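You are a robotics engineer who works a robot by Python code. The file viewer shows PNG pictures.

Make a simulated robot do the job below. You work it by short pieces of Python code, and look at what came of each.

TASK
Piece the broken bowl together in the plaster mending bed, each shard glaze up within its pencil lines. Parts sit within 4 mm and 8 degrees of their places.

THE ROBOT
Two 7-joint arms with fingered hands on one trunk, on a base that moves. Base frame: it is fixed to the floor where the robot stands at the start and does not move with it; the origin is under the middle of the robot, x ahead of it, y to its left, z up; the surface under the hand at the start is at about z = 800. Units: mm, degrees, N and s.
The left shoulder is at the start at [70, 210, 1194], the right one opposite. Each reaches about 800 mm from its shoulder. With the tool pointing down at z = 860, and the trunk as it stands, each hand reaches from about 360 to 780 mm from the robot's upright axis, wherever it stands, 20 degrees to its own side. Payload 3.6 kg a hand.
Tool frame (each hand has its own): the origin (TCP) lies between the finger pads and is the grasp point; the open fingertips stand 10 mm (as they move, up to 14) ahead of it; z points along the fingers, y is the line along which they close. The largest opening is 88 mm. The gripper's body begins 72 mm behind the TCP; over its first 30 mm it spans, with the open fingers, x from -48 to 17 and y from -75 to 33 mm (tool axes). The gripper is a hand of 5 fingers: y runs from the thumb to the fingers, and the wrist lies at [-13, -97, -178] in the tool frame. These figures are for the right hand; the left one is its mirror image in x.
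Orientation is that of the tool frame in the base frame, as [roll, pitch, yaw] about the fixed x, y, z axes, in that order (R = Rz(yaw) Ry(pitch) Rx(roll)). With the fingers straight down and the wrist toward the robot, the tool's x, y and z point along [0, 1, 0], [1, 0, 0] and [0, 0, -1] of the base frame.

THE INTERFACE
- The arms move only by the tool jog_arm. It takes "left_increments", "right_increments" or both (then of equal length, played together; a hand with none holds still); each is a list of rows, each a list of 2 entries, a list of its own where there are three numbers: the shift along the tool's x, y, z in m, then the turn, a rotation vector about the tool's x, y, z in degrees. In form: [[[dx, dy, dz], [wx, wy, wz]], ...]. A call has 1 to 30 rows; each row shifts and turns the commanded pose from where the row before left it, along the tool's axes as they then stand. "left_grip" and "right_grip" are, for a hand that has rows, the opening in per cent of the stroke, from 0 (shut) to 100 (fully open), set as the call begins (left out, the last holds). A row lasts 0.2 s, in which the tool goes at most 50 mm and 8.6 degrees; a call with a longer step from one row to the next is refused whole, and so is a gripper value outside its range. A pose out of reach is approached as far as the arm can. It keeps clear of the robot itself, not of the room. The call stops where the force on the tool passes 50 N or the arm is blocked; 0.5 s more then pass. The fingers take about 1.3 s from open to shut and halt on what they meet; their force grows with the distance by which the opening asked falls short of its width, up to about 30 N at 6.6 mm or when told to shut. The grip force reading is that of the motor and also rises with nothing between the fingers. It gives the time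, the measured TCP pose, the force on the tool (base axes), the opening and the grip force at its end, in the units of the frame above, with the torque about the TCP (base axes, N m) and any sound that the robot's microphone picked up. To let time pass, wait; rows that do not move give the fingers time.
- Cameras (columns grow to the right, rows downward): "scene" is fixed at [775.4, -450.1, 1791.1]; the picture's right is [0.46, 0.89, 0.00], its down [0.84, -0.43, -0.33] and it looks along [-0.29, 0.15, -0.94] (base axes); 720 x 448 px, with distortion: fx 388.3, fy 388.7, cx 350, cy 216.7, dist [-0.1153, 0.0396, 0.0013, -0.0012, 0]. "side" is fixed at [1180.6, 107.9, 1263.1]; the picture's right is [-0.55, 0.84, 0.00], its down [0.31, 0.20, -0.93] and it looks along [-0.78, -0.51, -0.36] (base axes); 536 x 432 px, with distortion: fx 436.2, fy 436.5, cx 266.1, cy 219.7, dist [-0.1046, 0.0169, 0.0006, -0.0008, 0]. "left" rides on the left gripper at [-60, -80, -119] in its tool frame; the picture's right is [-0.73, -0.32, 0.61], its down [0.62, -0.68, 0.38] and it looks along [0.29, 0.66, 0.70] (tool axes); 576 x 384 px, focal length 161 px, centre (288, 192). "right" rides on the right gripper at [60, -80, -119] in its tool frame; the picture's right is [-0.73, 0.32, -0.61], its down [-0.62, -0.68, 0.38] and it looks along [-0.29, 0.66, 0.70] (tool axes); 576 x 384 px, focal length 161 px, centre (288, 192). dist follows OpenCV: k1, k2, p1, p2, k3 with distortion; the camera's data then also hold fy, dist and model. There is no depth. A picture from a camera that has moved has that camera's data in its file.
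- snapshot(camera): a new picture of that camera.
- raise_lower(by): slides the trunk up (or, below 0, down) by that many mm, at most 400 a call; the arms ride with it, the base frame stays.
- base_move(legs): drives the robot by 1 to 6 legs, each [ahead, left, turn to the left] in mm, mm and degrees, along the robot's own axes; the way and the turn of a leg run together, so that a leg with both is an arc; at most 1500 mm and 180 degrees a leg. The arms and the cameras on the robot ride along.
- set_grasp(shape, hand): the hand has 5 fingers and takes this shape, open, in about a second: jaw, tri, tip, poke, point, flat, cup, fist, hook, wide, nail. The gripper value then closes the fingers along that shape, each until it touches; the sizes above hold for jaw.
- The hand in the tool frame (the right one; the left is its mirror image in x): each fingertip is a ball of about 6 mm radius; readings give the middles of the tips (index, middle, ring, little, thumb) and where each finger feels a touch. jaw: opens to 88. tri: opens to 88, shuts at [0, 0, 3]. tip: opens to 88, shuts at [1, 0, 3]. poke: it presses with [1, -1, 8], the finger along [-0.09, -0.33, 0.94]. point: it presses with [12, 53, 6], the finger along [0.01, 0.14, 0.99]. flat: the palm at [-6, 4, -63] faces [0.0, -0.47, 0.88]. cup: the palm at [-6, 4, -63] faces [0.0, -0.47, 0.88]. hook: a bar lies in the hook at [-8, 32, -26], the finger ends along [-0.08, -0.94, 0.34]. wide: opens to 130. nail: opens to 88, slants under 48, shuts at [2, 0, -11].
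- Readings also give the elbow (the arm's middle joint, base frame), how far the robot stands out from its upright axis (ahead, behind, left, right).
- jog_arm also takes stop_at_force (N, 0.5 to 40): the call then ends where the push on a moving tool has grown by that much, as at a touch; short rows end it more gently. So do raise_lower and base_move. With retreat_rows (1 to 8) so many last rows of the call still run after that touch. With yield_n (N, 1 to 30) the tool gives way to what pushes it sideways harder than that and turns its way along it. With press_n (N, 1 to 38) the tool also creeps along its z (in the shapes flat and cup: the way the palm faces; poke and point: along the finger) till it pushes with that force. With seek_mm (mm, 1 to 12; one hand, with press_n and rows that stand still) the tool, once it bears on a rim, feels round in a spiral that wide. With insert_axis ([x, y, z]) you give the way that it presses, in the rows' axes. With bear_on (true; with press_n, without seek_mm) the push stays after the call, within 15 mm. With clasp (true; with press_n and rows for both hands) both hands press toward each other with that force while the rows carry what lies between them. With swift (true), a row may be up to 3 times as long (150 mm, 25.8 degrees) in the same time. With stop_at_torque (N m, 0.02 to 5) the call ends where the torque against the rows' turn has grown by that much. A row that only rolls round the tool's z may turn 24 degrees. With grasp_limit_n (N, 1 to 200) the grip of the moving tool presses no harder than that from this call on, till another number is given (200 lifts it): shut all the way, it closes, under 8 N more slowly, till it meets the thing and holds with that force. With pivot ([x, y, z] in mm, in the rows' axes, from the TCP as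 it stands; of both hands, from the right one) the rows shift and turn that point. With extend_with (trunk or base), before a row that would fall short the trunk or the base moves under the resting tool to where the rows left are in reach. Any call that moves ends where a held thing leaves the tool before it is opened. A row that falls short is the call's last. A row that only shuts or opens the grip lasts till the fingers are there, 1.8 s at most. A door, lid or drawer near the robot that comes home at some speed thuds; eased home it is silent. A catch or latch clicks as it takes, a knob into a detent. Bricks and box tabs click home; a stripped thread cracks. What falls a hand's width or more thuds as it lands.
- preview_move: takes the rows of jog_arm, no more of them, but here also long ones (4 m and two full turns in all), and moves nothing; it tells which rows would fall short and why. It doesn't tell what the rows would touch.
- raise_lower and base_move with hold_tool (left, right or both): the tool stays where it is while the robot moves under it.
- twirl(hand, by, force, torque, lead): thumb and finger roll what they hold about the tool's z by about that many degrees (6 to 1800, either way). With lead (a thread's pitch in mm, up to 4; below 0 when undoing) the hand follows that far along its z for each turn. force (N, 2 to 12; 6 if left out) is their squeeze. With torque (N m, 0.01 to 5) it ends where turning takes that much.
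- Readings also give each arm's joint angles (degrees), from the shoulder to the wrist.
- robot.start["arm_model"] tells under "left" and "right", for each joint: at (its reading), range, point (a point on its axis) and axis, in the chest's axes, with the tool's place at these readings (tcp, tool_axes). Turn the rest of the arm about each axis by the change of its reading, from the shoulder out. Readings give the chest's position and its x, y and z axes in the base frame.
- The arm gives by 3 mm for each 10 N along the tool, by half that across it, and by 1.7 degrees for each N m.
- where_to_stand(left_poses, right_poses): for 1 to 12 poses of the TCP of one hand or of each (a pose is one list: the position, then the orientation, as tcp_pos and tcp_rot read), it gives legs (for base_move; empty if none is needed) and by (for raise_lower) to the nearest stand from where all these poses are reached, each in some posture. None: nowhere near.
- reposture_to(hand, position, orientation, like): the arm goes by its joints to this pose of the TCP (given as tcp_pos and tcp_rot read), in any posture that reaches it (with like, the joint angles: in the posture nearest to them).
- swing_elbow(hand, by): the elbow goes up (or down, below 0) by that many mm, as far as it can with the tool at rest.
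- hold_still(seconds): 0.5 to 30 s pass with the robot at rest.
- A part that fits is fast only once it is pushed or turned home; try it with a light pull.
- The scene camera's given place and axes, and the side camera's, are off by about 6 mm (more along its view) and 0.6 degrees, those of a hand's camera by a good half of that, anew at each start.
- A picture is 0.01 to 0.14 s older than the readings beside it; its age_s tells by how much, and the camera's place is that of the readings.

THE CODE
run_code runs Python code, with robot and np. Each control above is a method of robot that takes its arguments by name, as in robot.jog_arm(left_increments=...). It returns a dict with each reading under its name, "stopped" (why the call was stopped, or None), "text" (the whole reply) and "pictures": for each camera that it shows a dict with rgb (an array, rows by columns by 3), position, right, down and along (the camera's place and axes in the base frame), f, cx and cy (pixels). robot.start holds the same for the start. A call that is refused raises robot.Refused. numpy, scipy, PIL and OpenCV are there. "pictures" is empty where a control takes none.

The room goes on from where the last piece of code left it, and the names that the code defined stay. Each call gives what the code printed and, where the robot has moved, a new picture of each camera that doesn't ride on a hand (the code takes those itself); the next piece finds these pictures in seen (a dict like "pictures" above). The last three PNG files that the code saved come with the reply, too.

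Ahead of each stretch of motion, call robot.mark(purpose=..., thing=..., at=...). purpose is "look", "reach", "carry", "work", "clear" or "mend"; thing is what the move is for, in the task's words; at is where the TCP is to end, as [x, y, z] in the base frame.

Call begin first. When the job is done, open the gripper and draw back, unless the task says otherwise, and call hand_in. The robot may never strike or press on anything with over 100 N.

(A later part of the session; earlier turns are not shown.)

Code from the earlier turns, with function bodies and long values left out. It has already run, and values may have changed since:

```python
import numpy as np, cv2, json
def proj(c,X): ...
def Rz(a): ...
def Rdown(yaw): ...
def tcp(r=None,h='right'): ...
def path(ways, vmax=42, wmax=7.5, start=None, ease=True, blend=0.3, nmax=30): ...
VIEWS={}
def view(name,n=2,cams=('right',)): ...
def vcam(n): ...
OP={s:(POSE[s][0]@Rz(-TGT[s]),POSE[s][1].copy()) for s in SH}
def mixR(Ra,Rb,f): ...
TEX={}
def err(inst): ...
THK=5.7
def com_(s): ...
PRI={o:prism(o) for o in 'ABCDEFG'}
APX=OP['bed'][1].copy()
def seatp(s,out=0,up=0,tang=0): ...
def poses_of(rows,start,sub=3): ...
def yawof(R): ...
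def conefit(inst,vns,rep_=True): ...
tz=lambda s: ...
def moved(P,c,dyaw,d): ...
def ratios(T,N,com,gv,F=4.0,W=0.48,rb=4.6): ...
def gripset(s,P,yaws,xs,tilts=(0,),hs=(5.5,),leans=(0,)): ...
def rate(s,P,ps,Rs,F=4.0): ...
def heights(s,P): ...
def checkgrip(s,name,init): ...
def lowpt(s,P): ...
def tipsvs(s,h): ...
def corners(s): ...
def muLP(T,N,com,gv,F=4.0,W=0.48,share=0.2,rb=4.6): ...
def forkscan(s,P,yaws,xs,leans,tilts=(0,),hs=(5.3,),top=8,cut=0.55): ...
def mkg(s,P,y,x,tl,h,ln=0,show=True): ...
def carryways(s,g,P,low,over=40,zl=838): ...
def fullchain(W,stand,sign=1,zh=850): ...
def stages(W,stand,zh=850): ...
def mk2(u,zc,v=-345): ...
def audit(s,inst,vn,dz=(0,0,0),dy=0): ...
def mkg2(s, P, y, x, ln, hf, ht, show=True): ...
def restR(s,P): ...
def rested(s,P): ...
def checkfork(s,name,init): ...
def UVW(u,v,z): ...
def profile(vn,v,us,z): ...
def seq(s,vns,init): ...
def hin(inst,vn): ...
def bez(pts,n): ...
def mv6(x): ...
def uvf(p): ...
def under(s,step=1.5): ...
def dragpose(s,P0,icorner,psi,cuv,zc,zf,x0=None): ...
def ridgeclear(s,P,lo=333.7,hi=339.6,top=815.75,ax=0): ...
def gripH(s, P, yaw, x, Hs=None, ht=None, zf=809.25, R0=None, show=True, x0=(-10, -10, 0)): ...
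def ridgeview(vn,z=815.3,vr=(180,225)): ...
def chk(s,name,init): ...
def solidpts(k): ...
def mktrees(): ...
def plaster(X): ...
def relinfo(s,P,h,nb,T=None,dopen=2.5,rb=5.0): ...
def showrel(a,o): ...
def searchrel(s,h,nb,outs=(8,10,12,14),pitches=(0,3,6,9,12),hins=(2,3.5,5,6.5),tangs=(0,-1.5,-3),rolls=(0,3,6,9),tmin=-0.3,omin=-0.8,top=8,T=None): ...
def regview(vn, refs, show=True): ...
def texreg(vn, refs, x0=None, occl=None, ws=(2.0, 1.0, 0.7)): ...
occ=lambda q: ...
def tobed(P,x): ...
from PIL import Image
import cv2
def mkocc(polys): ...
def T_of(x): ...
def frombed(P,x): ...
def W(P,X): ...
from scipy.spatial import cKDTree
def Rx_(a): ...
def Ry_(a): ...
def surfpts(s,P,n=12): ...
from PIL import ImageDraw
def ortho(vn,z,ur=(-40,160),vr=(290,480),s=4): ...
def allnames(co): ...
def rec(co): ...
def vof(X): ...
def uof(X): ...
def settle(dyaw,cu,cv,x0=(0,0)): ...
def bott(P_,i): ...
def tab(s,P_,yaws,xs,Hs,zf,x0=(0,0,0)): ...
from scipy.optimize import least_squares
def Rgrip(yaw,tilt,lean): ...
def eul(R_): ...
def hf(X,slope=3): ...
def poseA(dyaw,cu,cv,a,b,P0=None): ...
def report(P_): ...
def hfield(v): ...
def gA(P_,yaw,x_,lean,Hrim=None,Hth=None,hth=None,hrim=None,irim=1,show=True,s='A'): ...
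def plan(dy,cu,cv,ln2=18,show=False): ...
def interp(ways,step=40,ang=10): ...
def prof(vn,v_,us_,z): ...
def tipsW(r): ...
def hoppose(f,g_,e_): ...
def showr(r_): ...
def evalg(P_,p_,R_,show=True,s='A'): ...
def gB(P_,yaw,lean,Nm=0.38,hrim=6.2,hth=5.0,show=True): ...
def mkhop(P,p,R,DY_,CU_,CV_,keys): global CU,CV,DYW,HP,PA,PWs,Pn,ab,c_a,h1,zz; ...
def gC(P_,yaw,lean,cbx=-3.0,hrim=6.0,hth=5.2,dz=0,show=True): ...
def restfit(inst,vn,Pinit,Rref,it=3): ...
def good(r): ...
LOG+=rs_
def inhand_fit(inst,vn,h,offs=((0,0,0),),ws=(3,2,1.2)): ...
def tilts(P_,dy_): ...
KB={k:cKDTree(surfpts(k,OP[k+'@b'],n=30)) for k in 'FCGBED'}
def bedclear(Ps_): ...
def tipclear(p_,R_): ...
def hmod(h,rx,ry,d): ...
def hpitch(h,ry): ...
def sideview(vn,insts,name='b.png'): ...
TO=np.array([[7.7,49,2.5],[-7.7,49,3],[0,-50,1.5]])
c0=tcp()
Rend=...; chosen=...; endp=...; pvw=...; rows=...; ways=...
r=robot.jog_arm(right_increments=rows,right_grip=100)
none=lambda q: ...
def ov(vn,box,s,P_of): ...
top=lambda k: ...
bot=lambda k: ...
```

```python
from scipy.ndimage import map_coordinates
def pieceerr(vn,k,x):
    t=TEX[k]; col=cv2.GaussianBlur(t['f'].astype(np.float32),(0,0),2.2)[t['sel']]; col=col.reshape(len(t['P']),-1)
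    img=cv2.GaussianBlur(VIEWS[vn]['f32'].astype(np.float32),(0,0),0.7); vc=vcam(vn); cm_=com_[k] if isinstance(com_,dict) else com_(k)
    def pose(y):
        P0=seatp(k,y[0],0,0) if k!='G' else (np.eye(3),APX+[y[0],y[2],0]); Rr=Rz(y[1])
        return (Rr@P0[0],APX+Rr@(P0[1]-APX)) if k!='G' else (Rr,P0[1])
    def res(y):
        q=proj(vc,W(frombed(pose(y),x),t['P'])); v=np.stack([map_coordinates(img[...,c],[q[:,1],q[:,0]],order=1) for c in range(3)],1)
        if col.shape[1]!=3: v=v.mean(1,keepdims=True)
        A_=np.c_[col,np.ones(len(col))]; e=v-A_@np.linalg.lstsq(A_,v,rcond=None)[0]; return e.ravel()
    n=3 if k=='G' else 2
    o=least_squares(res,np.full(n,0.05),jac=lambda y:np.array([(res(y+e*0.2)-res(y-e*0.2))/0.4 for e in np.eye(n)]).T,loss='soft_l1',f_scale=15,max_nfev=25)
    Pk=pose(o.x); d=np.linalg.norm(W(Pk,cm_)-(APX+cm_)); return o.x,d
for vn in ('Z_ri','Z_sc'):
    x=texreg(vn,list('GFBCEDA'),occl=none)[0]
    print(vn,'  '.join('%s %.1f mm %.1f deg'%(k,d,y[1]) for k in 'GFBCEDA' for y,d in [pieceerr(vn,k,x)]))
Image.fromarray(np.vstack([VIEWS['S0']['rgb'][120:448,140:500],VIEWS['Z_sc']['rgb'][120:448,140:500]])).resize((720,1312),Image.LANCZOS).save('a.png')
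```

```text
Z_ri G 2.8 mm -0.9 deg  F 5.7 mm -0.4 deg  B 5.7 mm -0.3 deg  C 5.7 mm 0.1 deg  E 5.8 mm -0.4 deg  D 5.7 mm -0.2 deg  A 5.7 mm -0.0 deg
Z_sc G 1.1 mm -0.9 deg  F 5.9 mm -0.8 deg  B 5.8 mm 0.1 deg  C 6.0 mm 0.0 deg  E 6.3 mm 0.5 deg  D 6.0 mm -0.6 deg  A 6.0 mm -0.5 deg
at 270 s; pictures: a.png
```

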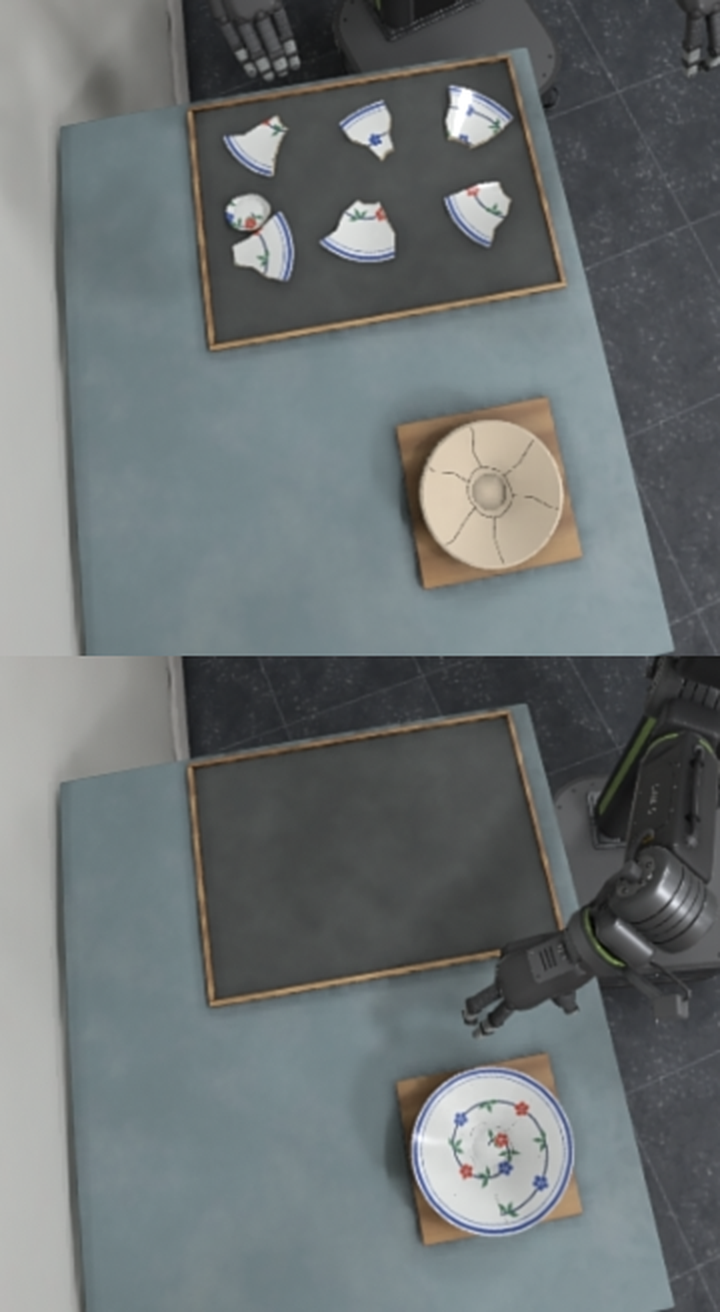

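```python
print('seat origin - APX',seatp('A')[1]-APX,' G now',OP['G@b'][1]-APX); err('G@b')
Gs=(np.eye(3),np.array([APX[0],APX[1],OP['G@b'][1][2]]))
def pieceerr(vn,k,x):
    t=TEX[k]; col=cv2.GaussianBlur(t['f'].astype(np.float32),(0,0),2.2)[t['sel']]; col=col.reshape(len(t['P']),-1)
    img=cv2.GaussianBlur(VIEWS[vn]['f32'].astype(np.float32),(0,0),0.7); vc=vcam(vn); cm_=com_[k] if isinstance(com_,dict) else com_(k)
    ref=seatp(k) if k!='G' else Gs
    def pose(y):
        Rr=Rz(y[1])
        if k=='G': return (Rr,Gs[1]+[y[0],y[2],0])
        P0=seatp(k,y[0],0,0); return (Rr@P0[0],APX+Rr@(P0[1]-APX))
    def res(y):
        q=proj(vc,W(frombed(pose(y),x),t['P'])); v=np.stack([map_coordinates(img[...,c],[q[:,1],q[:,0]],order=1) for c in range(3)],1)
        if col.shape[1]!=3: v=v.mean(1,keepdims=True)
        A_=np.c_[col,np.ones(len(col))]; return (v-A_@np.linalg.lstsq(A_,v,rcond=None)[0]).ravel()
    n=3 if k=='G' else 2
    o=least_squares(res,np.full(n,1.0),jac=lambda y:np.array([(res(y+e*0.2)-res(y-e*0.2))/0.4 for e in np.eye(n)]).T,loss='soft_l1',f_scale=15,max_nfev=40)
    return o.x,np.linalg.norm(W(pose(o.x),cm_)-W(ref,cm_))
for vn in ('Z_ri','Z_sc'):
    x=texreg(vn,list('GFBCEDA'),occl=none)[0]
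    print(vn,'  '.join('%s %.1f mm %.1f deg'%(k,d,y[1]) for k in 'GFBCEDA' for y,d in [pieceerr(vn,k,x)]))
```

```text
seat origin - APX [0.  0.  5.7]  G now [-0.61 -0.25  5.69]
G@b offset xyz [-0.36 -0.13 -0.01] rot [-0.49  0.96 -2.37]
Z_ri G 0.3 mm -1.0 deg  F 0.4 mm -0.4 deg  B 0.3 mm -0.3 deg  C 0.1 mm 0.1 deg  E 0.4 mm -0.4 deg  D 0.2 mm -0.2 deg  A 0.1 mm -0.0 deg
Z_sc G 0.6 mm -0.9 deg  F 0.9 mm -0.8 deg  B 0.3 mm 0.1 deg  C 0.5 mm 0.0 deg  E 1.0 mm 0.5 deg  D 0.8 mm -0.6 deg  A 0.7 mm -0.5 deg
at 270 s; pictures: none, as the robot has not moved
```

Request:
hand_in()

```text
Handed in.
```

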